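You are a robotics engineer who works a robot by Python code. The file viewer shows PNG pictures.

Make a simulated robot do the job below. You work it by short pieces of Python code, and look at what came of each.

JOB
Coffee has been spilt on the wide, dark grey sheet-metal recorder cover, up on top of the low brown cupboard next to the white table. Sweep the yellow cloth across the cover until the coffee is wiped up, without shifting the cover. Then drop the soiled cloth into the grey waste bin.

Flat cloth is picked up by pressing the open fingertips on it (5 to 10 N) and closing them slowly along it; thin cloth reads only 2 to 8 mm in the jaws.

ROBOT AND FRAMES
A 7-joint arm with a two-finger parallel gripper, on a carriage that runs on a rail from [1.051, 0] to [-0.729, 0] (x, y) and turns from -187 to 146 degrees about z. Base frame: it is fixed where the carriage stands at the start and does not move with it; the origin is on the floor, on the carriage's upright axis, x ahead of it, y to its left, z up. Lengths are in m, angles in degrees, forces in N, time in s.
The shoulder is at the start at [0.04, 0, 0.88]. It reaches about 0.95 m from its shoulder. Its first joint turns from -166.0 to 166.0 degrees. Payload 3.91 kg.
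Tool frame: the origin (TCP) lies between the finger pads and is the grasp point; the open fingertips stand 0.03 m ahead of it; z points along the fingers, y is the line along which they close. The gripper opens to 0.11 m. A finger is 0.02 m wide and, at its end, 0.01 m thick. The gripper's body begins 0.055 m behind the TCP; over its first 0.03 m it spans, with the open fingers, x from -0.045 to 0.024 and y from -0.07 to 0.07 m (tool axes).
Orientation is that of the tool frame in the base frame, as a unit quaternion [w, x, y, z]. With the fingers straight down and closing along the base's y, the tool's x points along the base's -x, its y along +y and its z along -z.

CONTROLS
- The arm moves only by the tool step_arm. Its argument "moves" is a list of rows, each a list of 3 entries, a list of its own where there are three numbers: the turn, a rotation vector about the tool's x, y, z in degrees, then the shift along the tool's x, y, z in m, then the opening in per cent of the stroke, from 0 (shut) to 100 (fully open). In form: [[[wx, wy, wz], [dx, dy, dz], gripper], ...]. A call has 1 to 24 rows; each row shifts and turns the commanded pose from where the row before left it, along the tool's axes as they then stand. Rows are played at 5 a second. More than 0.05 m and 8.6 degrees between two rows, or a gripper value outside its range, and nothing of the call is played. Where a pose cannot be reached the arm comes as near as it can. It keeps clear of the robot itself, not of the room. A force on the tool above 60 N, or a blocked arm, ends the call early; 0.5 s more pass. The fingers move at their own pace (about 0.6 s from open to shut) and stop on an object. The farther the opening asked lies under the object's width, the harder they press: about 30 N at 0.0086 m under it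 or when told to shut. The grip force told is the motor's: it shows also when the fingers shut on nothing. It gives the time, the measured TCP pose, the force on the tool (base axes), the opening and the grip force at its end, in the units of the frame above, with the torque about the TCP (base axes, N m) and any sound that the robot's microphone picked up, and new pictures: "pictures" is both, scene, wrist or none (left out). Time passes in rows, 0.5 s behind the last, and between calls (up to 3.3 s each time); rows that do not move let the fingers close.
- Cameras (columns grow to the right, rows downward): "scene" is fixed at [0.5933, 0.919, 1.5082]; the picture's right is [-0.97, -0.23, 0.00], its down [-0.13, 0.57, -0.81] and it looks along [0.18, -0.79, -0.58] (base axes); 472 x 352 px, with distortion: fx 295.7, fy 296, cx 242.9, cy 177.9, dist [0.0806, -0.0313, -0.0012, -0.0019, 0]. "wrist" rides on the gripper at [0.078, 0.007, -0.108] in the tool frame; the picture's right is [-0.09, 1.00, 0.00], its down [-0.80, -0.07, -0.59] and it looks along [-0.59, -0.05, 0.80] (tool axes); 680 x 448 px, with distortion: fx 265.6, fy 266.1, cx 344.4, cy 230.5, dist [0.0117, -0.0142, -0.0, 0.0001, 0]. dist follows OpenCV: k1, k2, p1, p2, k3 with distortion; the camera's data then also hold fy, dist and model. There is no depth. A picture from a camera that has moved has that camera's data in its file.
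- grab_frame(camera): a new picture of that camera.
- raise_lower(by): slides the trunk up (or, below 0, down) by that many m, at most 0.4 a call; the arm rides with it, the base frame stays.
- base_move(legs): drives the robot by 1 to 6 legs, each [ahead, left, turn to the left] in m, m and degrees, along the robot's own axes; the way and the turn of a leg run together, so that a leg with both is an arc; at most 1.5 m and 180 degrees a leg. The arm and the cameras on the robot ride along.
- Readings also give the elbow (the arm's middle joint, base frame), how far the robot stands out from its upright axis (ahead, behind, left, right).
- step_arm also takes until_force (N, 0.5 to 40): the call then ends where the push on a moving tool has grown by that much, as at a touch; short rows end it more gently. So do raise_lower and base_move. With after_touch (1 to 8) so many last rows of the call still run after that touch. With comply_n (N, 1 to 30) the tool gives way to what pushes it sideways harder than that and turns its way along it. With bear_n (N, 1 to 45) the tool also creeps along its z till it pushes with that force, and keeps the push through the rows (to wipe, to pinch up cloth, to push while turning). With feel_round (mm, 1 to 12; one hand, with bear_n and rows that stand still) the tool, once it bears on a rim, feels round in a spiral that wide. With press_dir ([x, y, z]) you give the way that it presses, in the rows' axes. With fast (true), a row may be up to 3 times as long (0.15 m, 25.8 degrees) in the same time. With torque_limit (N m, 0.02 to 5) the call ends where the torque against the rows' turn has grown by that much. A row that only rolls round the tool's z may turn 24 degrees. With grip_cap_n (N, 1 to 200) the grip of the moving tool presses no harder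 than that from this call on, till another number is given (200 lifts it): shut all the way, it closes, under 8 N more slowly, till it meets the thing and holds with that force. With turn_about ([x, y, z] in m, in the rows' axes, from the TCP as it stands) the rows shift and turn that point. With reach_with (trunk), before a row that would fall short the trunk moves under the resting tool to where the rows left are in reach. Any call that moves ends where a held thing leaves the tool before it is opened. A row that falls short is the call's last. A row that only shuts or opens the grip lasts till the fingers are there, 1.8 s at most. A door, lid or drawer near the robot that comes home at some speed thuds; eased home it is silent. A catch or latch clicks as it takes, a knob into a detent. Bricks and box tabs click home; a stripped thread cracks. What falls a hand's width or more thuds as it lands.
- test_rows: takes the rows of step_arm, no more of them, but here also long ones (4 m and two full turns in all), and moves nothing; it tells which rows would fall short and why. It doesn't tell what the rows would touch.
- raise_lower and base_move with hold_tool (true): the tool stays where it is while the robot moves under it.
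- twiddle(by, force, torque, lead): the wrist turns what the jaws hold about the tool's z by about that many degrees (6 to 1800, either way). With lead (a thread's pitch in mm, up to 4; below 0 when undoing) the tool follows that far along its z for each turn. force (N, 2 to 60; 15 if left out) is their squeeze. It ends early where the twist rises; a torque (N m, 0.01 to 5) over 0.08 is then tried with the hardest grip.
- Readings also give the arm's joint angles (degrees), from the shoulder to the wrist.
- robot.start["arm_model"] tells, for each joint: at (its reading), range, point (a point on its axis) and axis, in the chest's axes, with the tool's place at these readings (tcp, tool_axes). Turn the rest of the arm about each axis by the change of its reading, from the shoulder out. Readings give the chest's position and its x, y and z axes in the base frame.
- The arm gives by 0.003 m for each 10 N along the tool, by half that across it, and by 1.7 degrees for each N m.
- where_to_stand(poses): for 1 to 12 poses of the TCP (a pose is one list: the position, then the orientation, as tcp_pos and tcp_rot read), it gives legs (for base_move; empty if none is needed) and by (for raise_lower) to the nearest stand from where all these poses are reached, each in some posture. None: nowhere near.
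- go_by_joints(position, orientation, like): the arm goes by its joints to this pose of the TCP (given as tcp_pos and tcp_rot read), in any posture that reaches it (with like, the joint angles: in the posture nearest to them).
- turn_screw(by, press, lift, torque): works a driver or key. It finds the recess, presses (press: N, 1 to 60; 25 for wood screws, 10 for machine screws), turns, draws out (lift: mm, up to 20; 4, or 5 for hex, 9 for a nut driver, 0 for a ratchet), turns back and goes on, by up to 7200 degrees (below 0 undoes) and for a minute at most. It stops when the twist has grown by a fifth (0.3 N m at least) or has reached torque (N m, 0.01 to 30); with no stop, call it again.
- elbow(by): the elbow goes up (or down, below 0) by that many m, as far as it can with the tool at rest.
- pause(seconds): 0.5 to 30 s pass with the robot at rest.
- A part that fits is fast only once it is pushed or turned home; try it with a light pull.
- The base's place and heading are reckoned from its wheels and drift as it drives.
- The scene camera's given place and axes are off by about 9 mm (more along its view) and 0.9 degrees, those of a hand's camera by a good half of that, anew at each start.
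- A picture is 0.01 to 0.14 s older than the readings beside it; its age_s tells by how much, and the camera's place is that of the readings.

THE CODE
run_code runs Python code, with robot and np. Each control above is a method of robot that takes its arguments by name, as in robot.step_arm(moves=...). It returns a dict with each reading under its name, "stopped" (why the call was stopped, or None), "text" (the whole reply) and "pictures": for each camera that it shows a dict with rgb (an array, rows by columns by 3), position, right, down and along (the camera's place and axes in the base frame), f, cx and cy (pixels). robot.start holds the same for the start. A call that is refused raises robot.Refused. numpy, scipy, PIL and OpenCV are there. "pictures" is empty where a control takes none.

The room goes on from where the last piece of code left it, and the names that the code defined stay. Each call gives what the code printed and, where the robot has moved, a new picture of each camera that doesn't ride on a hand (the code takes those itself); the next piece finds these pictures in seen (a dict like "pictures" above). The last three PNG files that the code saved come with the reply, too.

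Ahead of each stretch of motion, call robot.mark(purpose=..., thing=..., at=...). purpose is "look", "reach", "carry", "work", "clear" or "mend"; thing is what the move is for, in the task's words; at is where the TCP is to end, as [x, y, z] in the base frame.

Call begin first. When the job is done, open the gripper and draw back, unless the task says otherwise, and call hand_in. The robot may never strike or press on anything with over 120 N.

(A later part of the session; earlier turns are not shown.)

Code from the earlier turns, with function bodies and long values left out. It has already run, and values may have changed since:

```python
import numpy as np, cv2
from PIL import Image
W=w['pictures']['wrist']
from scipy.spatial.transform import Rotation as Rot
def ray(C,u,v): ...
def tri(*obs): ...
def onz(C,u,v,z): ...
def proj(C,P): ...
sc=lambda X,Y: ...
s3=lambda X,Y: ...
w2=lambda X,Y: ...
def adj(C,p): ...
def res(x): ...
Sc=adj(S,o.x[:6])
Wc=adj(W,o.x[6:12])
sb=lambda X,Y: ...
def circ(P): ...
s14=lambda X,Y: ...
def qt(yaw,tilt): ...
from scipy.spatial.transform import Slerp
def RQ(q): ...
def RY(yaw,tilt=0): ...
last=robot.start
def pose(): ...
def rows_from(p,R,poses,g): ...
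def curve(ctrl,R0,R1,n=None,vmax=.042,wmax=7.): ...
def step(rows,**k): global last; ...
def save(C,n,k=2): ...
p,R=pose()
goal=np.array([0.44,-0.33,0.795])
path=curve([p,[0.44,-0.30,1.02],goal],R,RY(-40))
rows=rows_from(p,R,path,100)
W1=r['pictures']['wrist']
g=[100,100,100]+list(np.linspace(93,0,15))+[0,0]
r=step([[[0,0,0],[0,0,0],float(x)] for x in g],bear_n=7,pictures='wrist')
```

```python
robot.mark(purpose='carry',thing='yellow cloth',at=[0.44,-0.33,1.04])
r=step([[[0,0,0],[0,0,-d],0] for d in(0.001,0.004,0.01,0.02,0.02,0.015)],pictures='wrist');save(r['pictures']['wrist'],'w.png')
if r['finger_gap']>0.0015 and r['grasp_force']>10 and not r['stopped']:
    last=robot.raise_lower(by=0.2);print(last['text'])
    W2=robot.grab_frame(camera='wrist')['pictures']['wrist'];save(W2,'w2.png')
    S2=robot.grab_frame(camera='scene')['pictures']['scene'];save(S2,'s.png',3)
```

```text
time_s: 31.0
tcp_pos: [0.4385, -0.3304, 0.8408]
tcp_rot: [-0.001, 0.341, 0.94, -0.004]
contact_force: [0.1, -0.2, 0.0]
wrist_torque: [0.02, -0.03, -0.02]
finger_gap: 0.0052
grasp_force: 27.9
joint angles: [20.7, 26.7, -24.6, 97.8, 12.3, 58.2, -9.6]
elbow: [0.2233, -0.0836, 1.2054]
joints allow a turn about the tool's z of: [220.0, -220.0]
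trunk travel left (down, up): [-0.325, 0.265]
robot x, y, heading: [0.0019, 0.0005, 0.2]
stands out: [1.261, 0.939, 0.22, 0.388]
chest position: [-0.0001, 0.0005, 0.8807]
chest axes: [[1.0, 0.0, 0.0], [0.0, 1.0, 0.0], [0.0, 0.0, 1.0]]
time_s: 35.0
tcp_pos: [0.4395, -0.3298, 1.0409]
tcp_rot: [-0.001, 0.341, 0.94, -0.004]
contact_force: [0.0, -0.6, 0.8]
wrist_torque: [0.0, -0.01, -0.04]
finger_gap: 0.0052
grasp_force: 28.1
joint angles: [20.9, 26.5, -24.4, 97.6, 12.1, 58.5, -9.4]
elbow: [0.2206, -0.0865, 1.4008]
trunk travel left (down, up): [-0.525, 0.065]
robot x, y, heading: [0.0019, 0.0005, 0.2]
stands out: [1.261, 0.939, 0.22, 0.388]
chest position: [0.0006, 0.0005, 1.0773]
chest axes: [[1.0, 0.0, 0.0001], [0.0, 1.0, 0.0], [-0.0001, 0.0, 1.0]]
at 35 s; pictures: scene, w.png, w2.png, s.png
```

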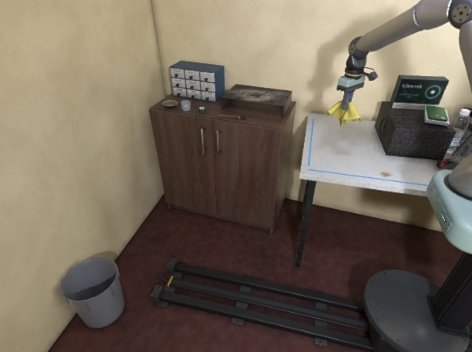

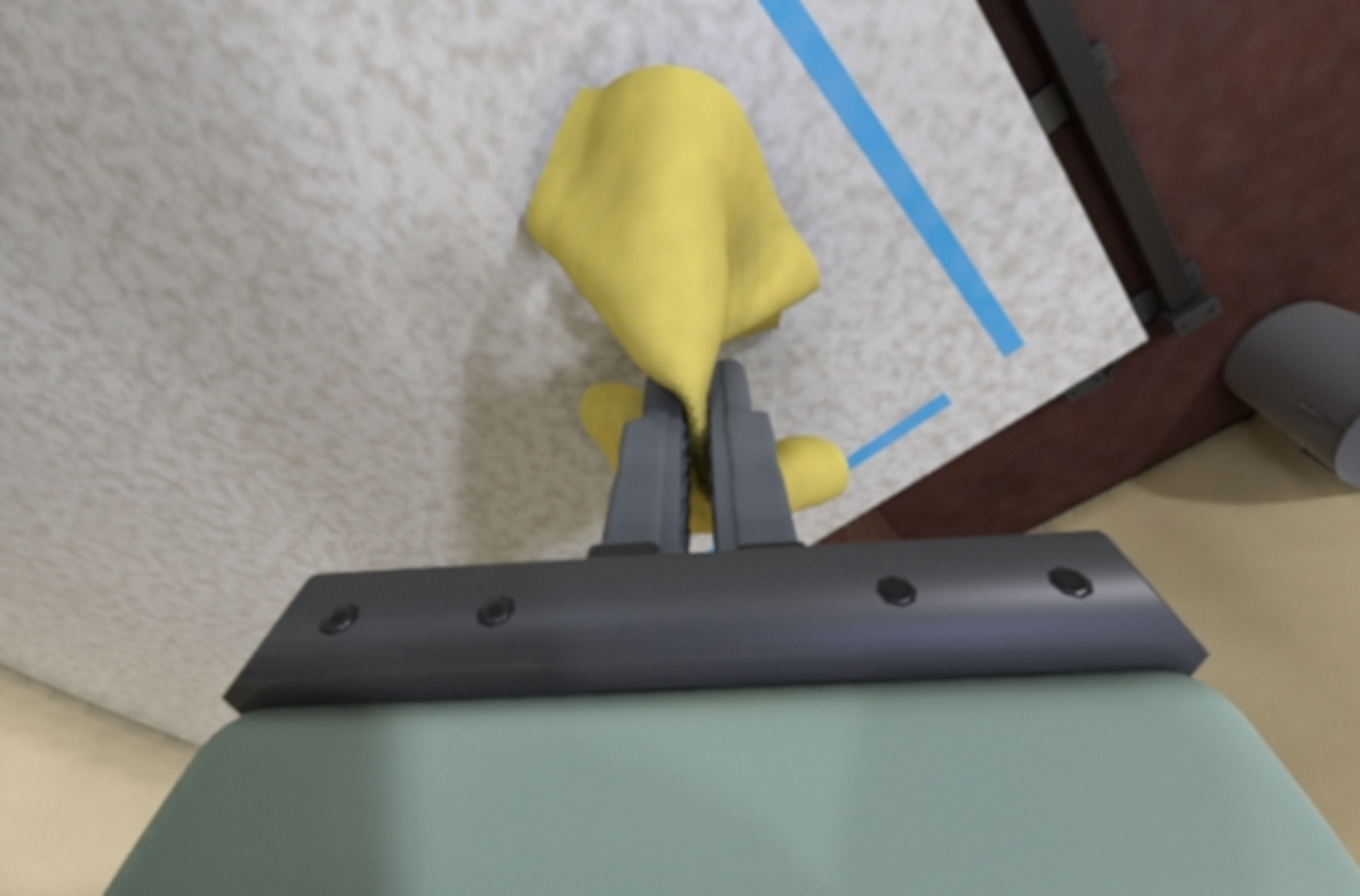

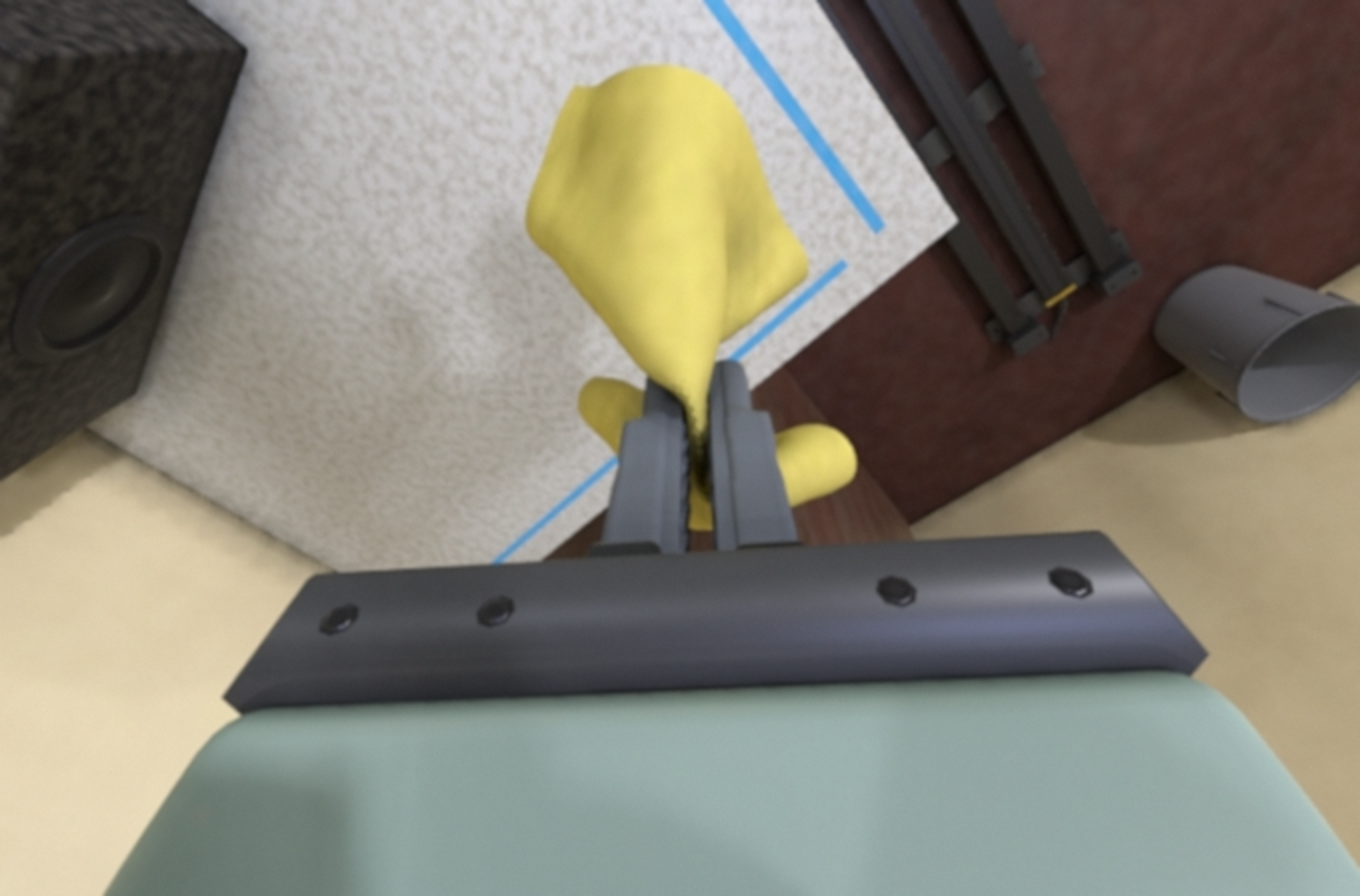

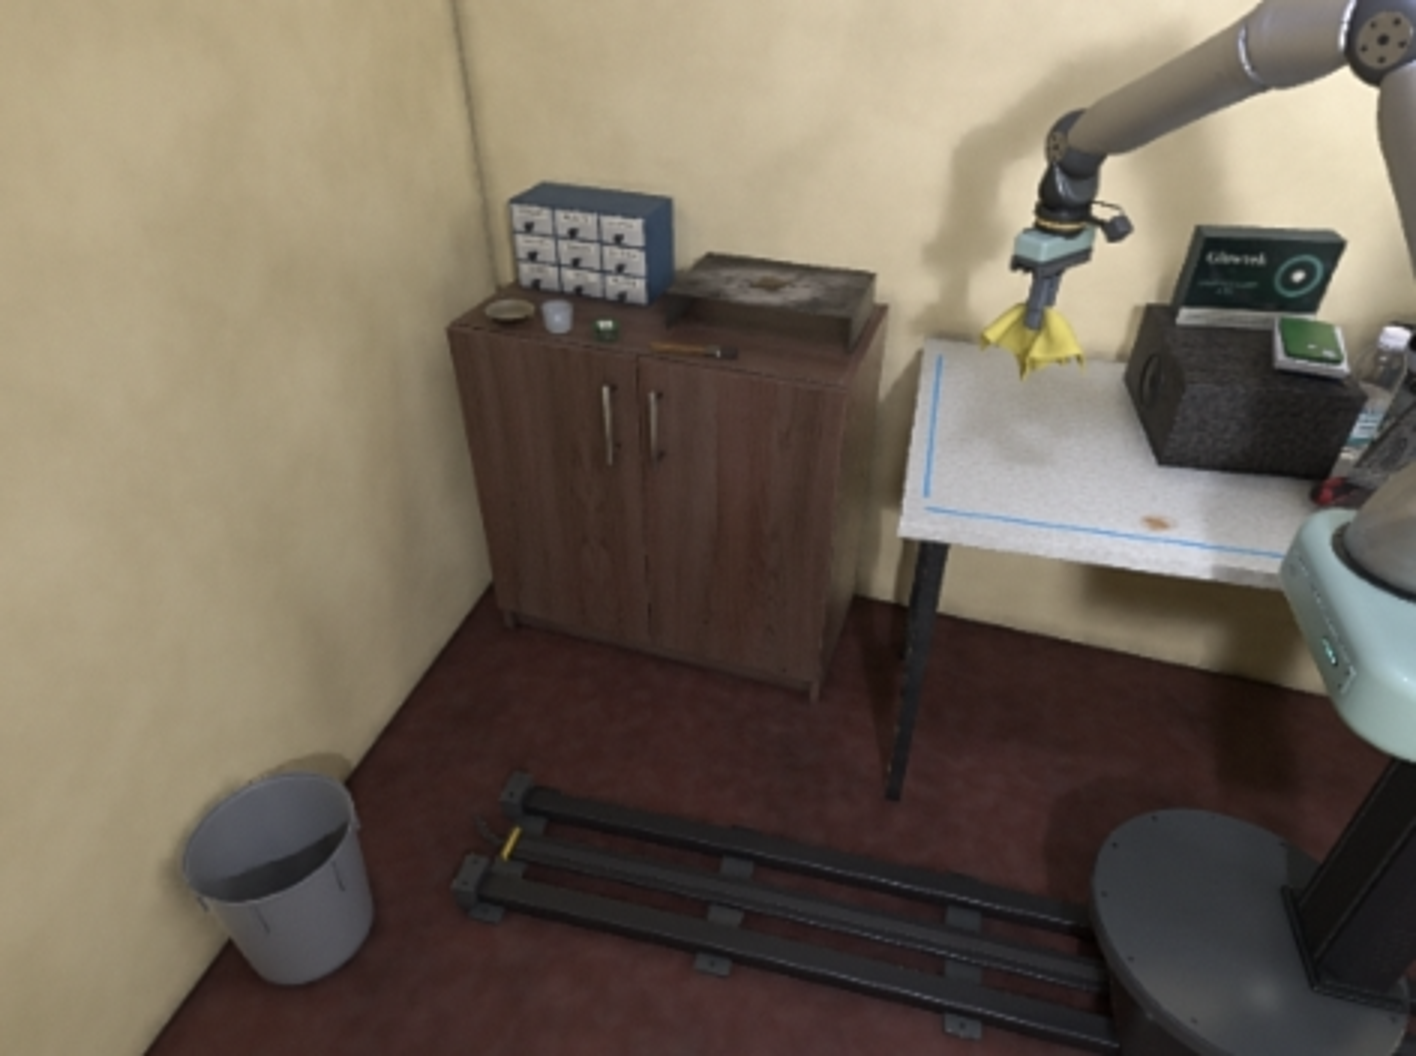

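```python
robot.mark(purpose='carry',thing='yellow cloth',at=[0.90,-0.55,1.04])
last=robot.base_move(legs=[[0.45,0,0],[0.417,0.208,-53]]);print(last['text'])
W3=robot.grab_frame(camera='wrist')['pictures']['wrist'];save(W3,'w.png')
S3=robot.grab_frame(camera='scene')['pictures']['scene'];save(S3,'s.png',3)
```

```text
time_s: 40.6
tcp_pos: [0.9004, -0.548, 1.0404]
tcp_rot: [-0.001, 0.725, 0.688, -0.003]
contact_force: [-0.8, -0.5, 0.1]
wrist_torque: [0.02, -0.03, 0.11]
finger_gap: 0.005
grasp_force: 27.6
joint angles: [20.9, 26.5, -24.5, 97.6, 12.1, 58.5, -9.3]
elbow: [0.9624, -0.2287, 1.4043]
trunk travel left (down, up): [-0.522, 0.068]
robot x, y, heading: [0.8972, -0.0026, -52.9]
stands out: [0.496, 1.203, 0.359, 1.536]
chest position: [0.898, 0.0006, 1.0771]
chest axes: [[0.6042, -0.7968, 0.0], [0.7968, 0.6042, 0.0003], [-0.0002, -0.0002, 1.0]]
at 41 s; pictures: scene, w.png, s.png
```

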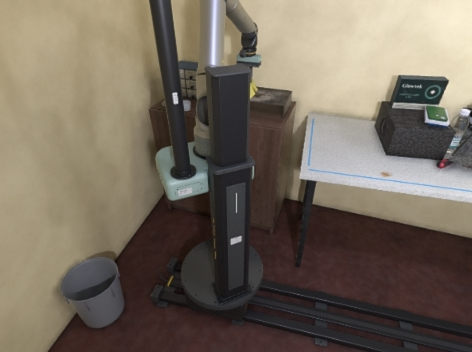

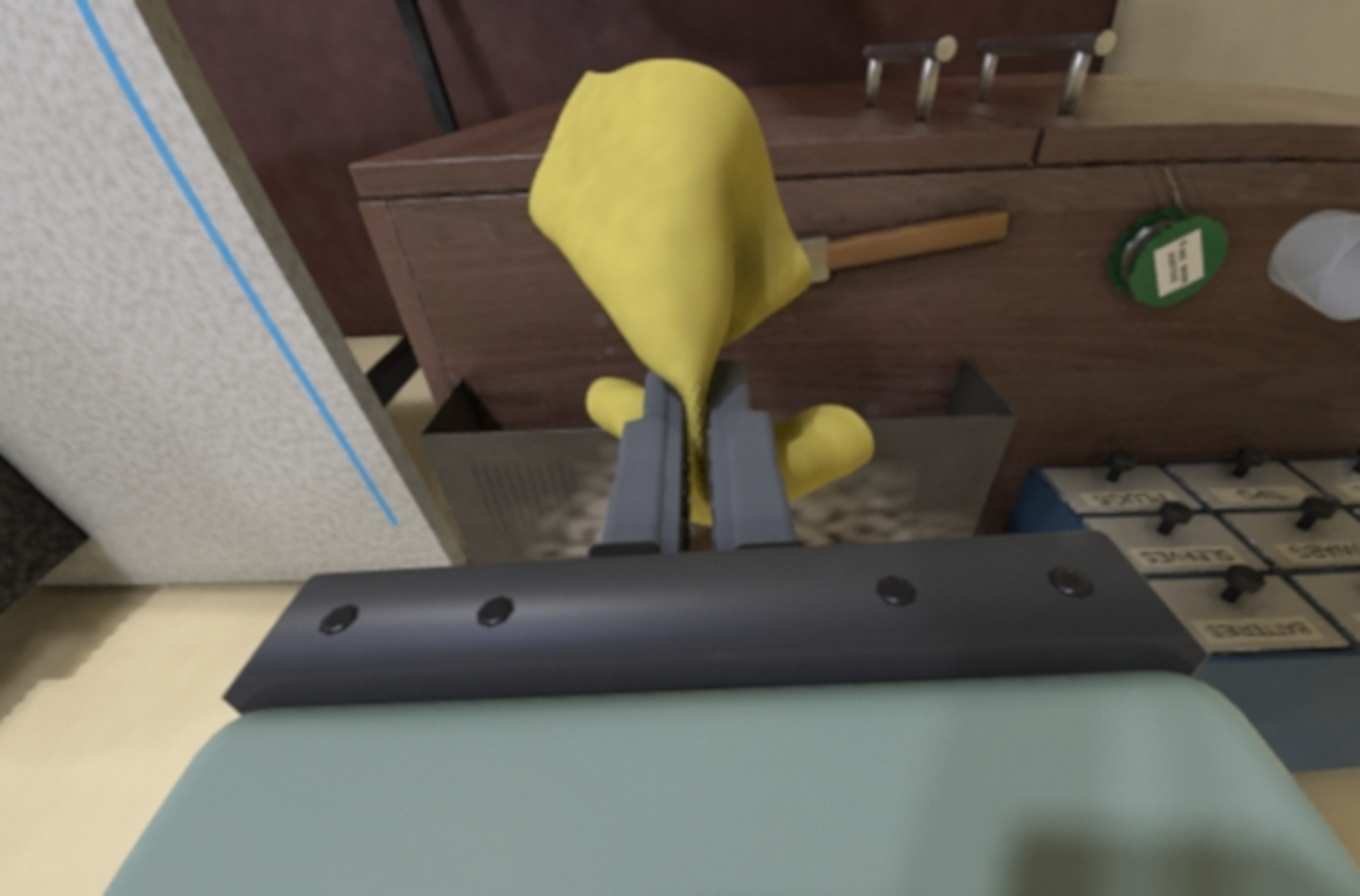

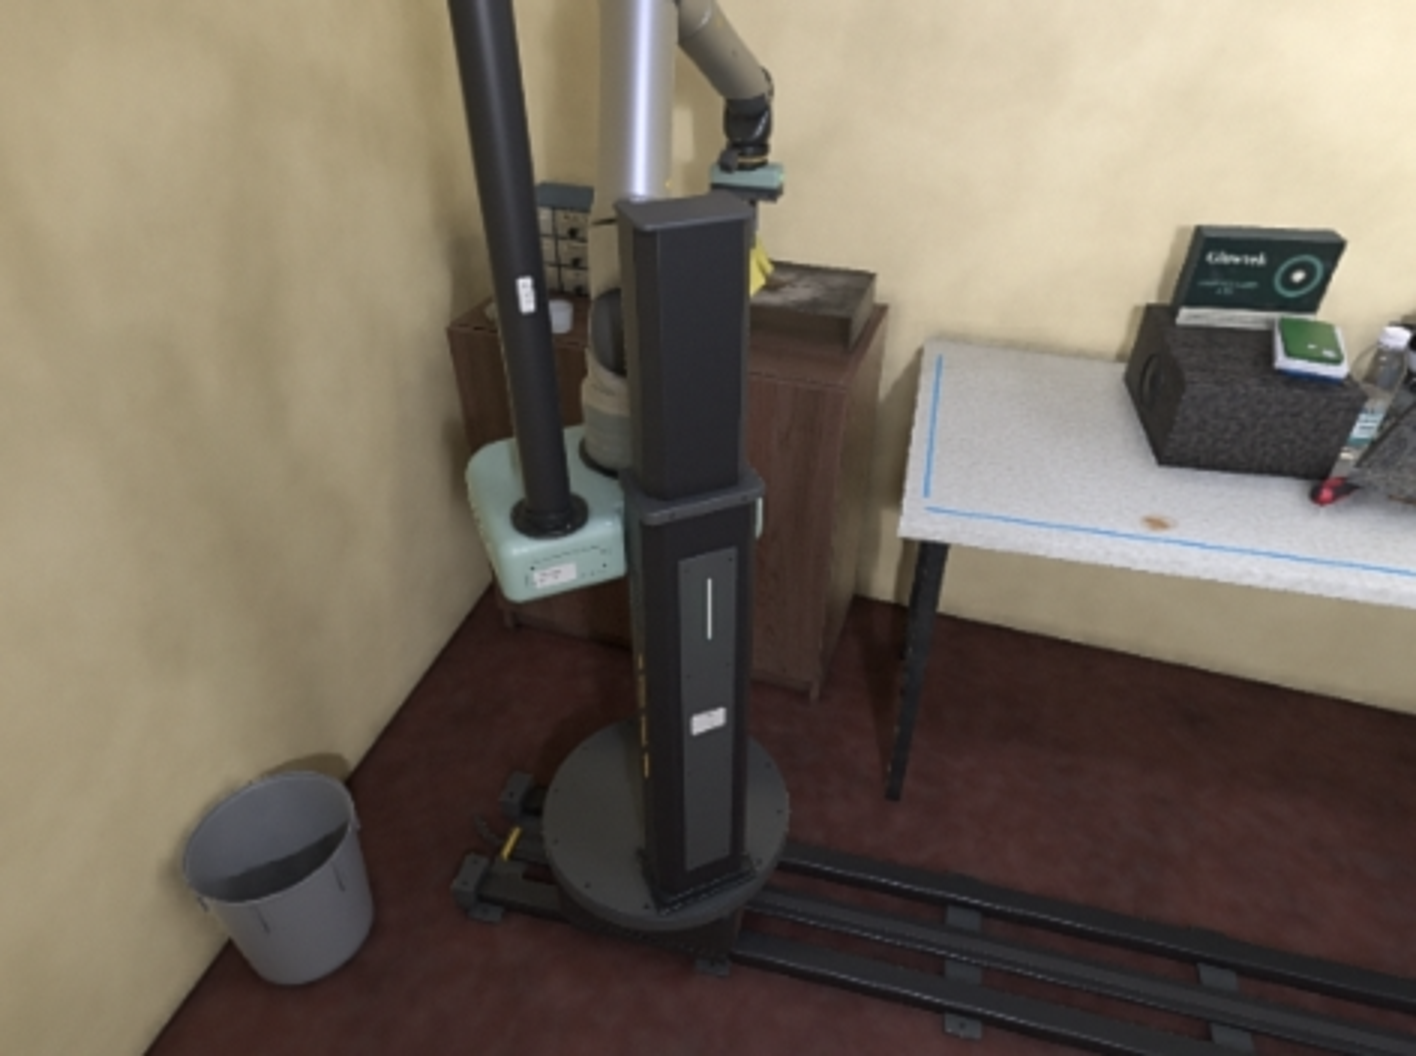

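```python
w3=lambda X,Y:(W3,(X+.5)/2-.5,(Y+.5)/2-.5)
scc=lambda X,Y:(Sc,)+s14(X,Y)
print('front -x top',tri(scc(1035,435),w3(421,433),(Wc,44,300)),tri(w3(421,433),(W,44,300)))
print('front +x top',tri(scc(165,315),w3(1015,414)))
print('front -x bot',tri(scc(1025,600),w3(464,380)))
print('front +x bot',tri(scc(178,480),w3(966,360)))
print('drawer',tri((Sc,)+sc(458,308)[1:],w3(1035,467)),tri((Sc,)+sc(452,135)[1:],w3(1205,660)))
print('stain?',onz(W3,*w3(702,540)[1:],.87))
p,R=pose()
for t in (20,25,30,35):
    Rt=RY(-93,t);z=Rt.apply([0,0,1])
    pts=[np.array([x,y,0.875])-0.03*z for x,y in[(0.80,-0.78),(0.80,-0.82),(0.99,-0.83),(0.9,-0.85)]]
    print(t,robot.test_rows(moves=rows_from(p,R,[(a,Rt) for a in pts],0))['text'])
Image.fromarray(W3['rgb'][170:290,200:520]).resize((320*4,120*4),Image.BICUBIC).save('wc.png')
```

```text
front -x top (array([ 0.7183, -0.6295,  0.8735]), [0.0017, 0.0018, 0.0003]) (array([ 0.7156, -0.6325,  0.8684]), [0.0013, 0.0013])
front +x top (array([ 1.0779, -0.6609,  0.8772]), [0.0014, 0.0014])
front -x bot (array([ 0.7178, -0.6316,  0.8027]), [0.0042, 0.0042])
front +x bot (array([ 1.0757, -0.6593,  0.8081]), [0.0027, 0.0027])
drawer (array([ 1.1445, -0.7605,  0.8102]), [0.0023, 0.0023]) (array([ 1.1364, -0.7457,  0.9884]), [0.0034, 0.0034])
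stain? [ 0.8815 -0.7473  0.87  ]
20 every row is in reach
25 every row is in reach
30 every row is in reach
35 every row is in reach
at 41 s; pictures: scene, wc.png
```

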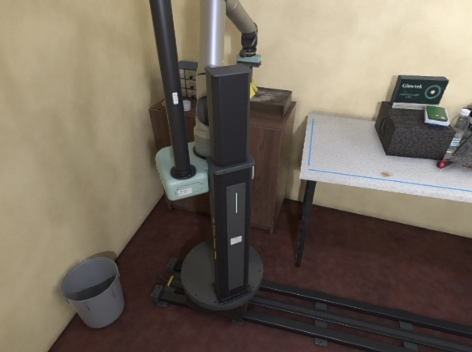

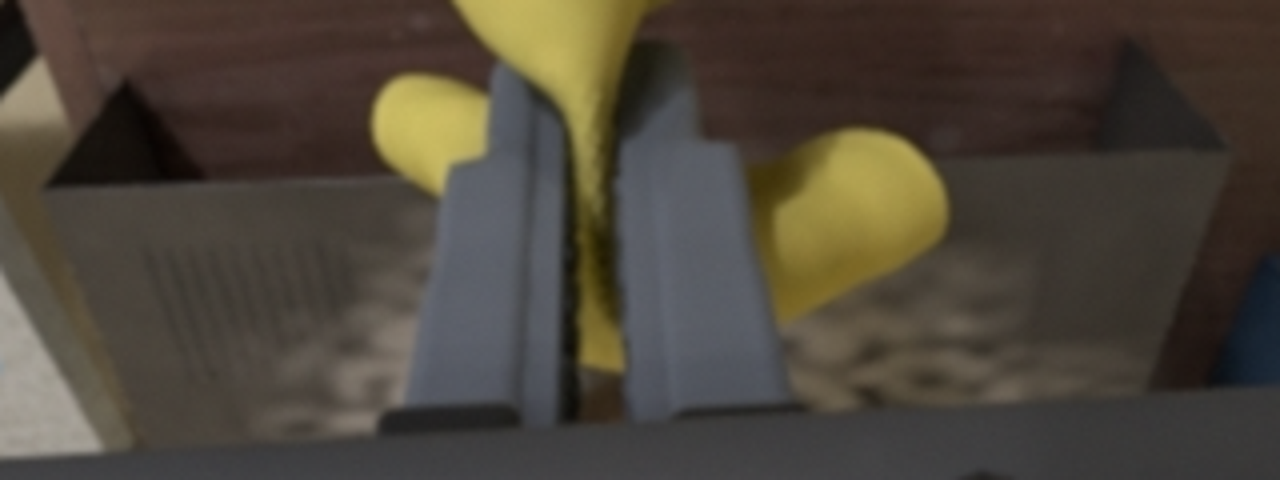

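```python
Rw=RY(-95,25);zt=Rw.apply([0,0,1])
tcp_of=lambda tip:np.array(tip)-0.03*zt
p,R=pose()
goal=tcp_of([0.795,-0.765,0.965])
path=curve([p,[0.82,-0.72,1.04],goal],R,Rw,vmax=.035,wmax=5)
rows=rows_from(p,R,path,0);print(len(rows),robot.test_rows(moves=rows)['text'])
robot.mark(purpose='carry',thing='yellow cloth',at=goal.round(3).tolist())
r=step(rows,pictures='wrist');W4=r['pictures']['wrist'];save(W4,'w.png')
def ortho(C,name,z=0.873,x0=.68,x1=1.12,y0=-.95,y1=-.59,k=2500):
    xs=np.arange(x1,x0,-1/k);ys=np.arange(y0,y1,1/k)
    X,Y=np.meshgrid(xs,ys);P=np.c_[X.ravel(),Y.ravel(),np.full(X.size,z)]
    Q=(P-np.array(C['position']))@np.array([C['right'],C['down'],C['along']]).T
    a=Q[:,0]/Q[:,2];b=Q[:,1]/Q[:,2];r2=a*a+b*b;d=C['dist'];f=1+d[0]*r2+d[1]*r2*r2
    u=C['f']*(a*f+2*d[2]*a*b+d[3]*(r2+2*a*a))+C['cx'];v=C['fy']*(b*f+d[2]*(r2+2*b*b)+2*d[3]*a*b)+C['cy']
    bad=(Q[:,2]<.01)|(r2>3.2);u[bad]=-10
    im=cv2.remap(np.ascontiguousarray(C['rgb']),u.reshape(X.shape).astype('f4'),v.reshape(X.shape).astype('f4'),cv2.INTER_CUBIC)
    im=np.clip(im*1.4,0,255).astype('u1')
    for x in np.arange(.7,1.11,.05):
        c=int((x1-x)*k);cv2.line(im,(c,0),(c,12),(255,0,0),1);cv2.putText(im,'%.2f'%x,(c-18,26),0,.45,(255,0,0))
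        for y in np.arange(-.9,-.59,.05):cv2.circle(im,(c,int((y-y0)*k)),1,(0,255,255),-1)
    for y in np.arange(-.9,-.59,.05):
        c=int((y-y0)*k);cv2.line(im,(0,c),(12,c),(255,0,0),1);cv2.putText(im,'%.2f'%y,(14,c+4),0,.45,(255,0,0))
    Image.fromarray(im).save(name);return im
_=ortho(W4,'o.png')
```

```text
9 every row is in reach
time_s: 43.4
tcp_pos: [0.7964, -0.7514, 0.9928]
tcp_rot: [0.145, 0.721, 0.659, -0.158]
contact_force: [0.0, 0.0, -0.6]
wrist_torque: [0.01, 0.01, 0.09]
finger_gap: 0.005
grasp_force: 27.8
joint angles: [38.1, 48.9, -17.8, 68.5, 23.9, 40.9, -19.8]
elbow: [0.9065, -0.3407, 1.3009]
joints allow a turn about the tool's z of: [210.0, -190.0]
trunk travel left (down, up): [-0.522, 0.068]
robot x, y, heading: [0.8977, -0.0026, -52.9]
stands out: [0.575, 1.203, 0.359, 1.537]
chest position: [0.9004, 0.0009, 1.0774]
chest axes: [[0.604, -0.797, -0.0001], [0.797, 0.604, 0.0], [0.0, 0.0, 1.0]]
at 44 s; pictures: scene, w.png, o.png
```

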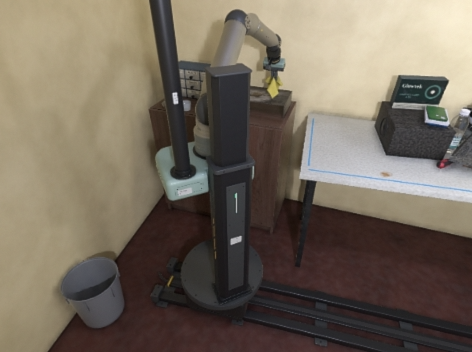

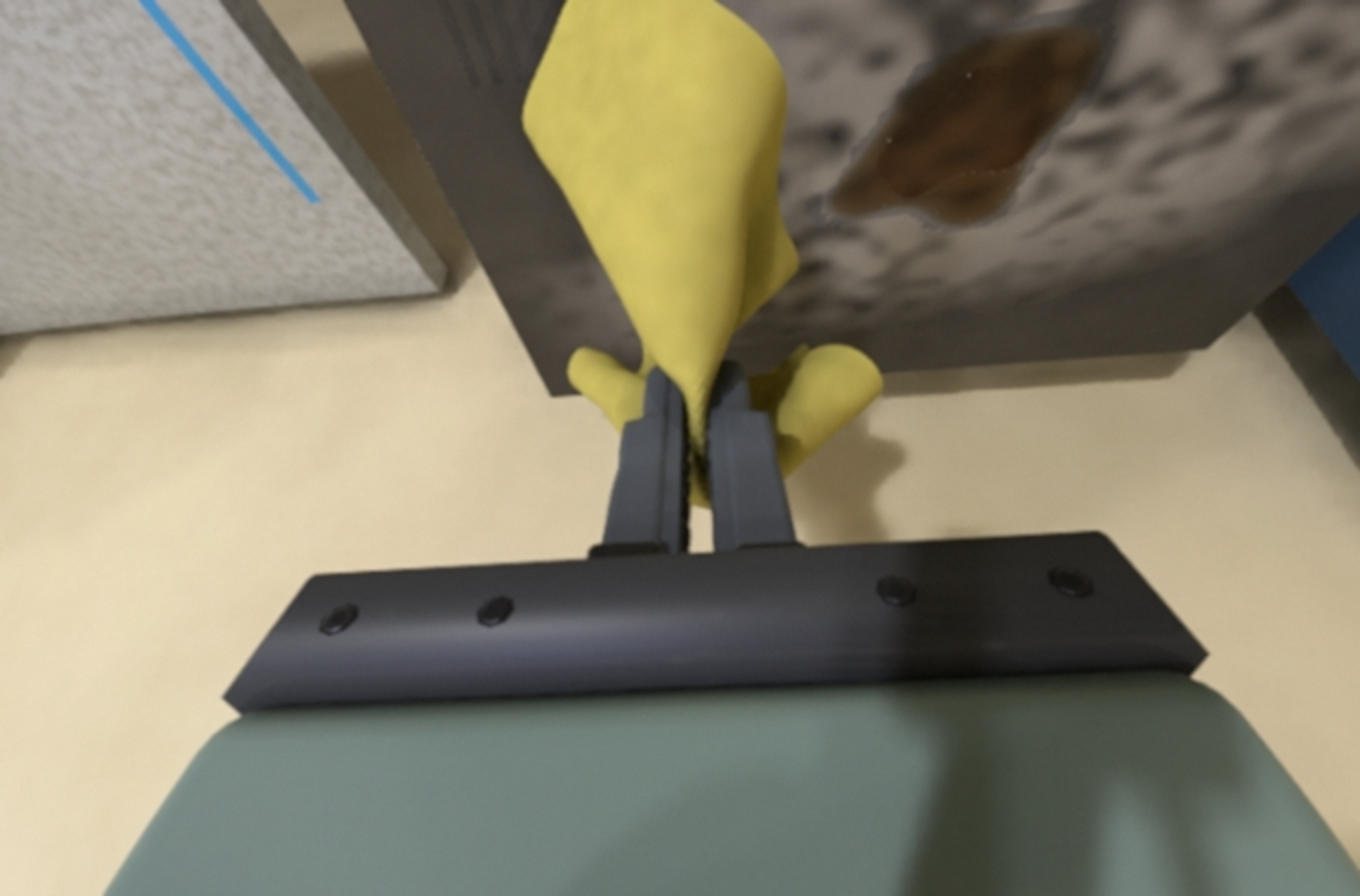

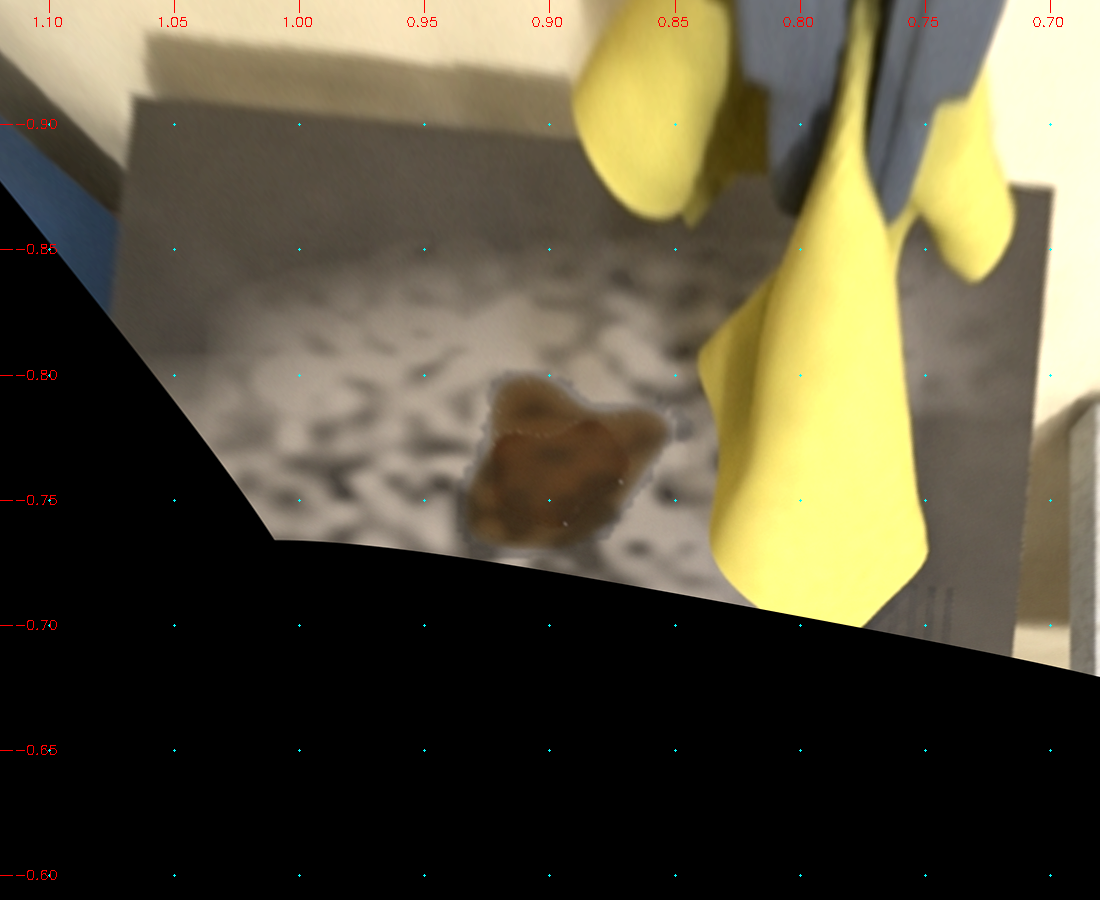

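```python
p,R=pose()
g1=tcp_of([0.812,-0.772,0.902])
path=curve([p,g1],R,Rw,vmax=.02)
robot.mark(purpose='carry',thing='yellow cloth',at=tcp_of([0.815,-0.772,0.88]).round(3).tolist())
path+=[(g1+np.array([0.0003*i,0,-0.003*i]),Rw) for i in range(1,12)]
r=step(rows_from(p,R,path,0),until_force=2.5,pictures='wrist');W5=r['pictures']['wrist'];save(W5,'w.png')
print('tip',pose()[0]+0.03*zt)
_=ortho(W5,'o.png')
```

```text
time_s: 48.5
tcp_pos: [0.814, -0.7608, 0.9179]
tcp_rot: [0.147, 0.719, 0.661, -0.159]
contact_force: [-0.8, -0.3, 1.5]
wrist_torque: [-0.02, 0.02, 0.07]
finger_gap: 0.005
grasp_force: 27.5
joint angles: [37.7, 55.0, -15.5, 69.1, 25.0, 33.7, -20.1]
elbow: [0.9104, -0.3618, 1.2649]
joints allow a turn about the tool's z of: [210.0, -200.0]
trunk travel left (down, up): [-0.522, 0.068]
robot x, y, heading: [0.8977, -0.0026, -52.9]
stands out: [0.592, 1.203, 0.359, 1.537]
chest position: [0.9004, 0.0011, 1.0774]
chest axes: [[0.604, -0.797, 0.0001], [0.797, 0.604, -0.0001], [0.0, 0.0001, 1.0]]
stopped in row 12: the force on the tool changed by as much as was asked; the commanded pose now lies on the row's line, as far along as the tool got
tip [ 0.81289499 -0.7734303   0.89071077]
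at 49 s; pictures: scene, w.png, o.png
```

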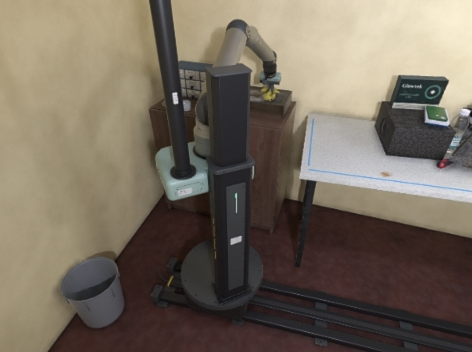

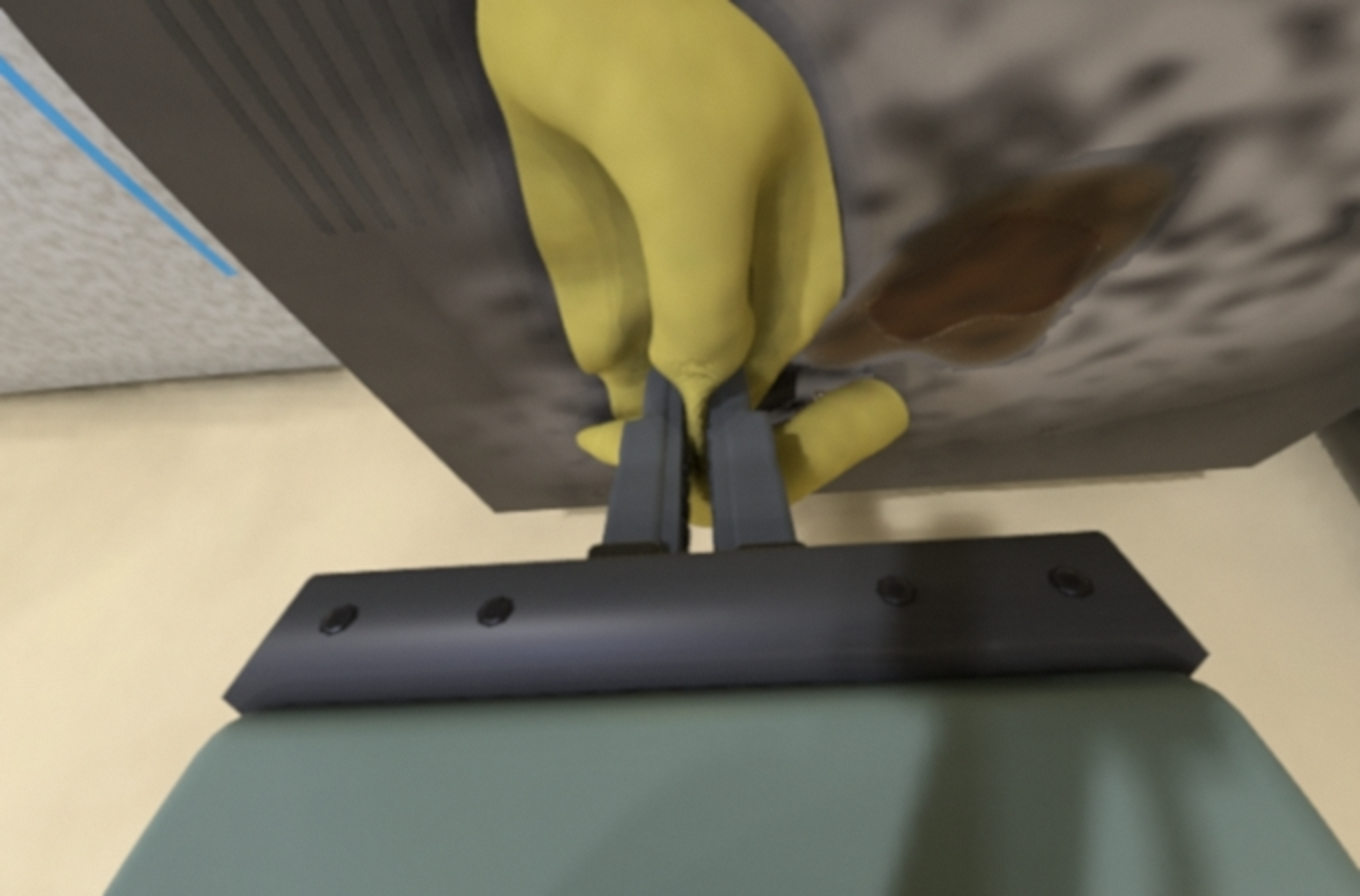

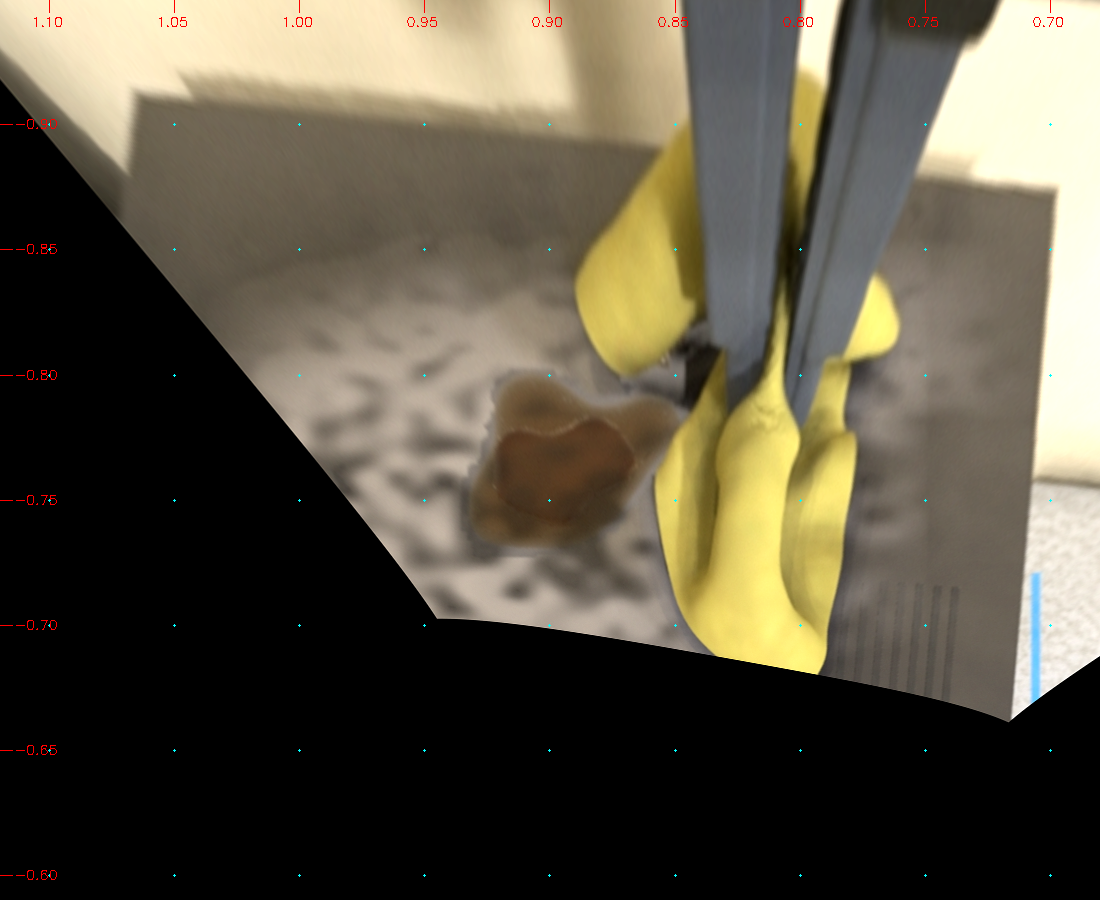

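```python
pd=Rw.inv().apply([0,0,-1]).round(4).tolist()
def sweep_rows(pts,v=0.012):
    rows=[]
    for d in pts:
        d=np.array([d[0],d[1],0.]);n=max(1,int(np.ceil(np.linalg.norm(d)/v)))
        rows+=[[[0,0,0],Rw.inv().apply(d/n).round(5).tolist(),0]]*n
    return rows
p,R=pose()
robot.mark(purpose='work',thing='coffee on the recorder cover',at=(p+[0.172,-0.006,0]).round(3).tolist())
r=step(sweep_rows([(0.006,0),(0.16,-0.006),(0.006,0)],0.01),bear_n=2.5,press_dir=pd,pictures='wrist');W6=r['pictures']['wrist'];save(W6,'w.png')
print('tip',pose()[0]+0.03*zt)
_=ortho(W6,'o.png')
```

```text
time_s: 52.7
tcp_pos: [0.9856, -0.7664, 0.9168]
tcp_rot: [0.146, 0.719, 0.661, -0.16]
contact_force: [0.1, 0.4, 2.2]
wrist_torque: [-0.03, 0.03, 0.08]
finger_gap: 0.005
grasp_force: 27.5
joint angles: [19.2, 56.3, -21.9, 68.9, 22.4, 33.6, -2.1]
elbow: [1.0129, -0.3561, 1.2615]
joints allow a turn about the tool's z of: [190.0, -210.0]
trunk travel left (down, up): [-0.522, 0.068]
robot x, y, heading: [0.8977, -0.0026, -52.9]
stands out: [0.7, 1.203, 0.359, 1.537]
chest position: [0.9004, 0.0011, 1.0774]
chest axes: [[0.604, -0.797, 0.0001], [0.797, 0.604, -0.0001], [0.0, 0.0002, 1.0]]
tip [ 0.98449499 -0.7790303   0.88961077]
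at 53 s; pictures: scene, w.png, o.png
```

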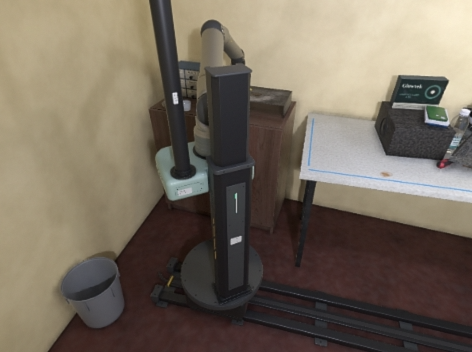

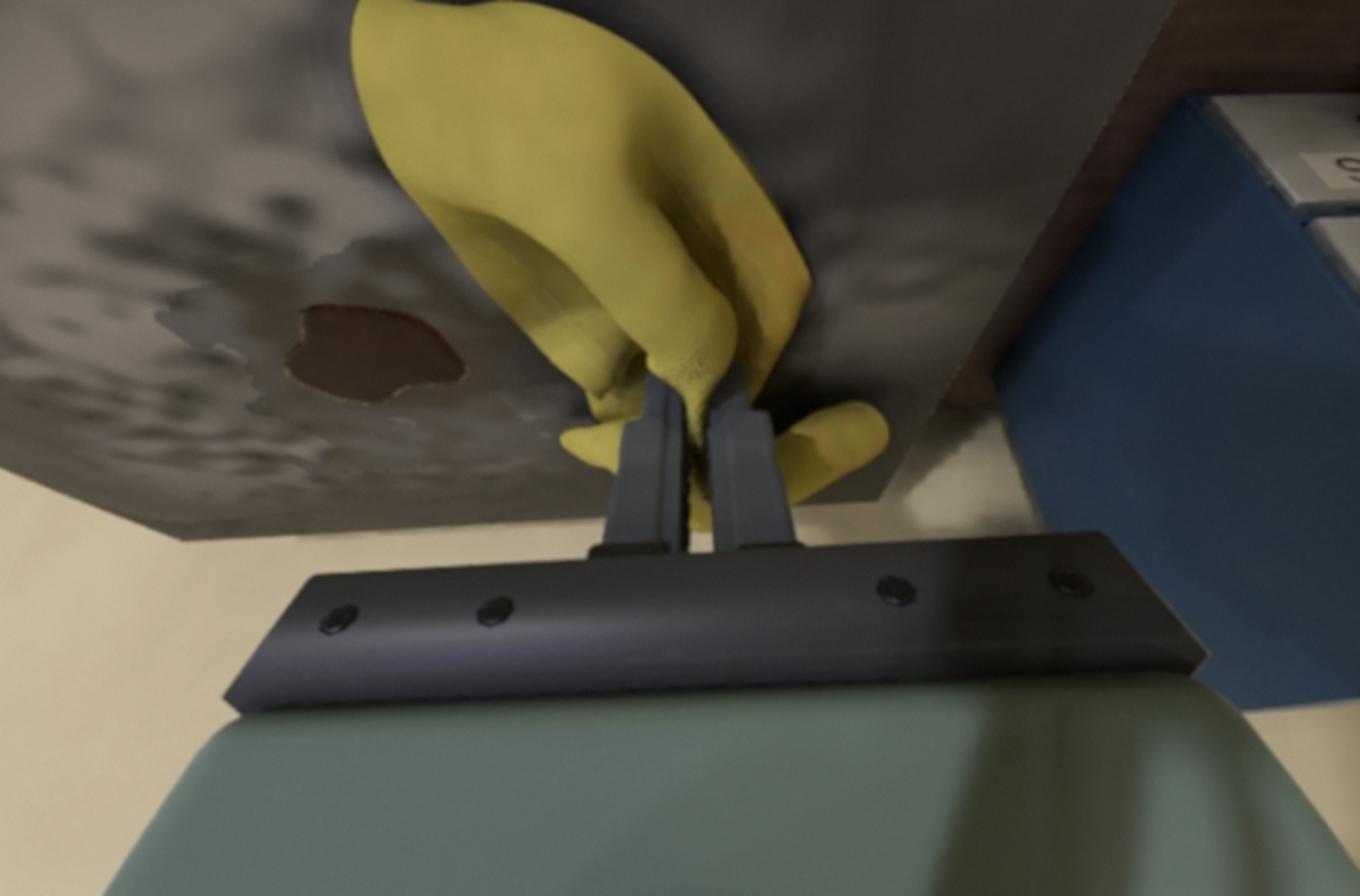

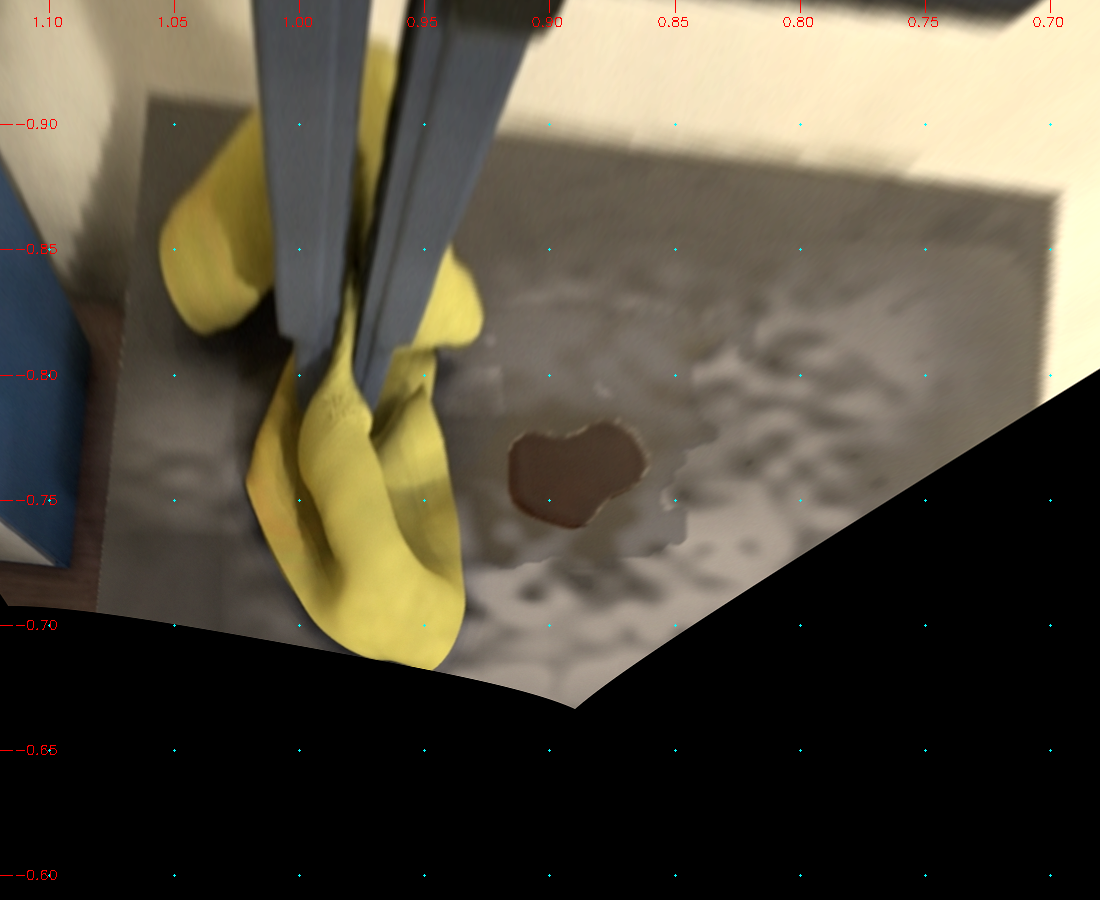

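```python
p,R=pose()
robot.mark(purpose='work',thing='coffee on the recorder cover',at=(p+[-0.185,0.018,0]).round(3).tolist())
r=step(sweep_rows([(-0.006,0.003),(-0.03,0.012),(-0.143,0.003),(-0.006,0)],0.009),bear_n=3,press_dir=pd,pictures='wrist');W7=r['pictures']['wrist'];save(W7,'w.png')
print('tip',pose()[0]+0.03*zt)
_=ortho(W7,'o.png')
```

```text
time_s: 57.6
tcp_pos: [0.8031, -0.7487, 0.9166]
tcp_rot: [0.148, 0.719, 0.661, -0.159]
contact_force: [0.1, -0.8, 2.8]
wrist_torque: [-0.06, 0.0, 0.11]
finger_gap: 0.005
grasp_force: 27.7
joint angles: [40.0, 53.4, -13.1, 72.3, 23.7, 31.7, -21.4]
elbow: [0.8999, -0.3559, 1.2736]
joints allow a turn about the tool's z of: [210.0, -200.0]
trunk travel left (down, up): [-0.522, 0.068]
robot x, y, heading: [0.8977, -0.0026, -52.9]
stands out: [0.574, 1.203, 0.359, 1.537]
chest position: [0.9005, 0.0011, 1.0774]
chest axes: [[0.604, -0.797, 0.0001], [0.797, 0.604, -0.0002], [0.0001, 0.0002, 1.0]]
tip [ 0.80199499 -0.7613303   0.88941077]
at 58 s; pictures: scene, w.png, o.png
```

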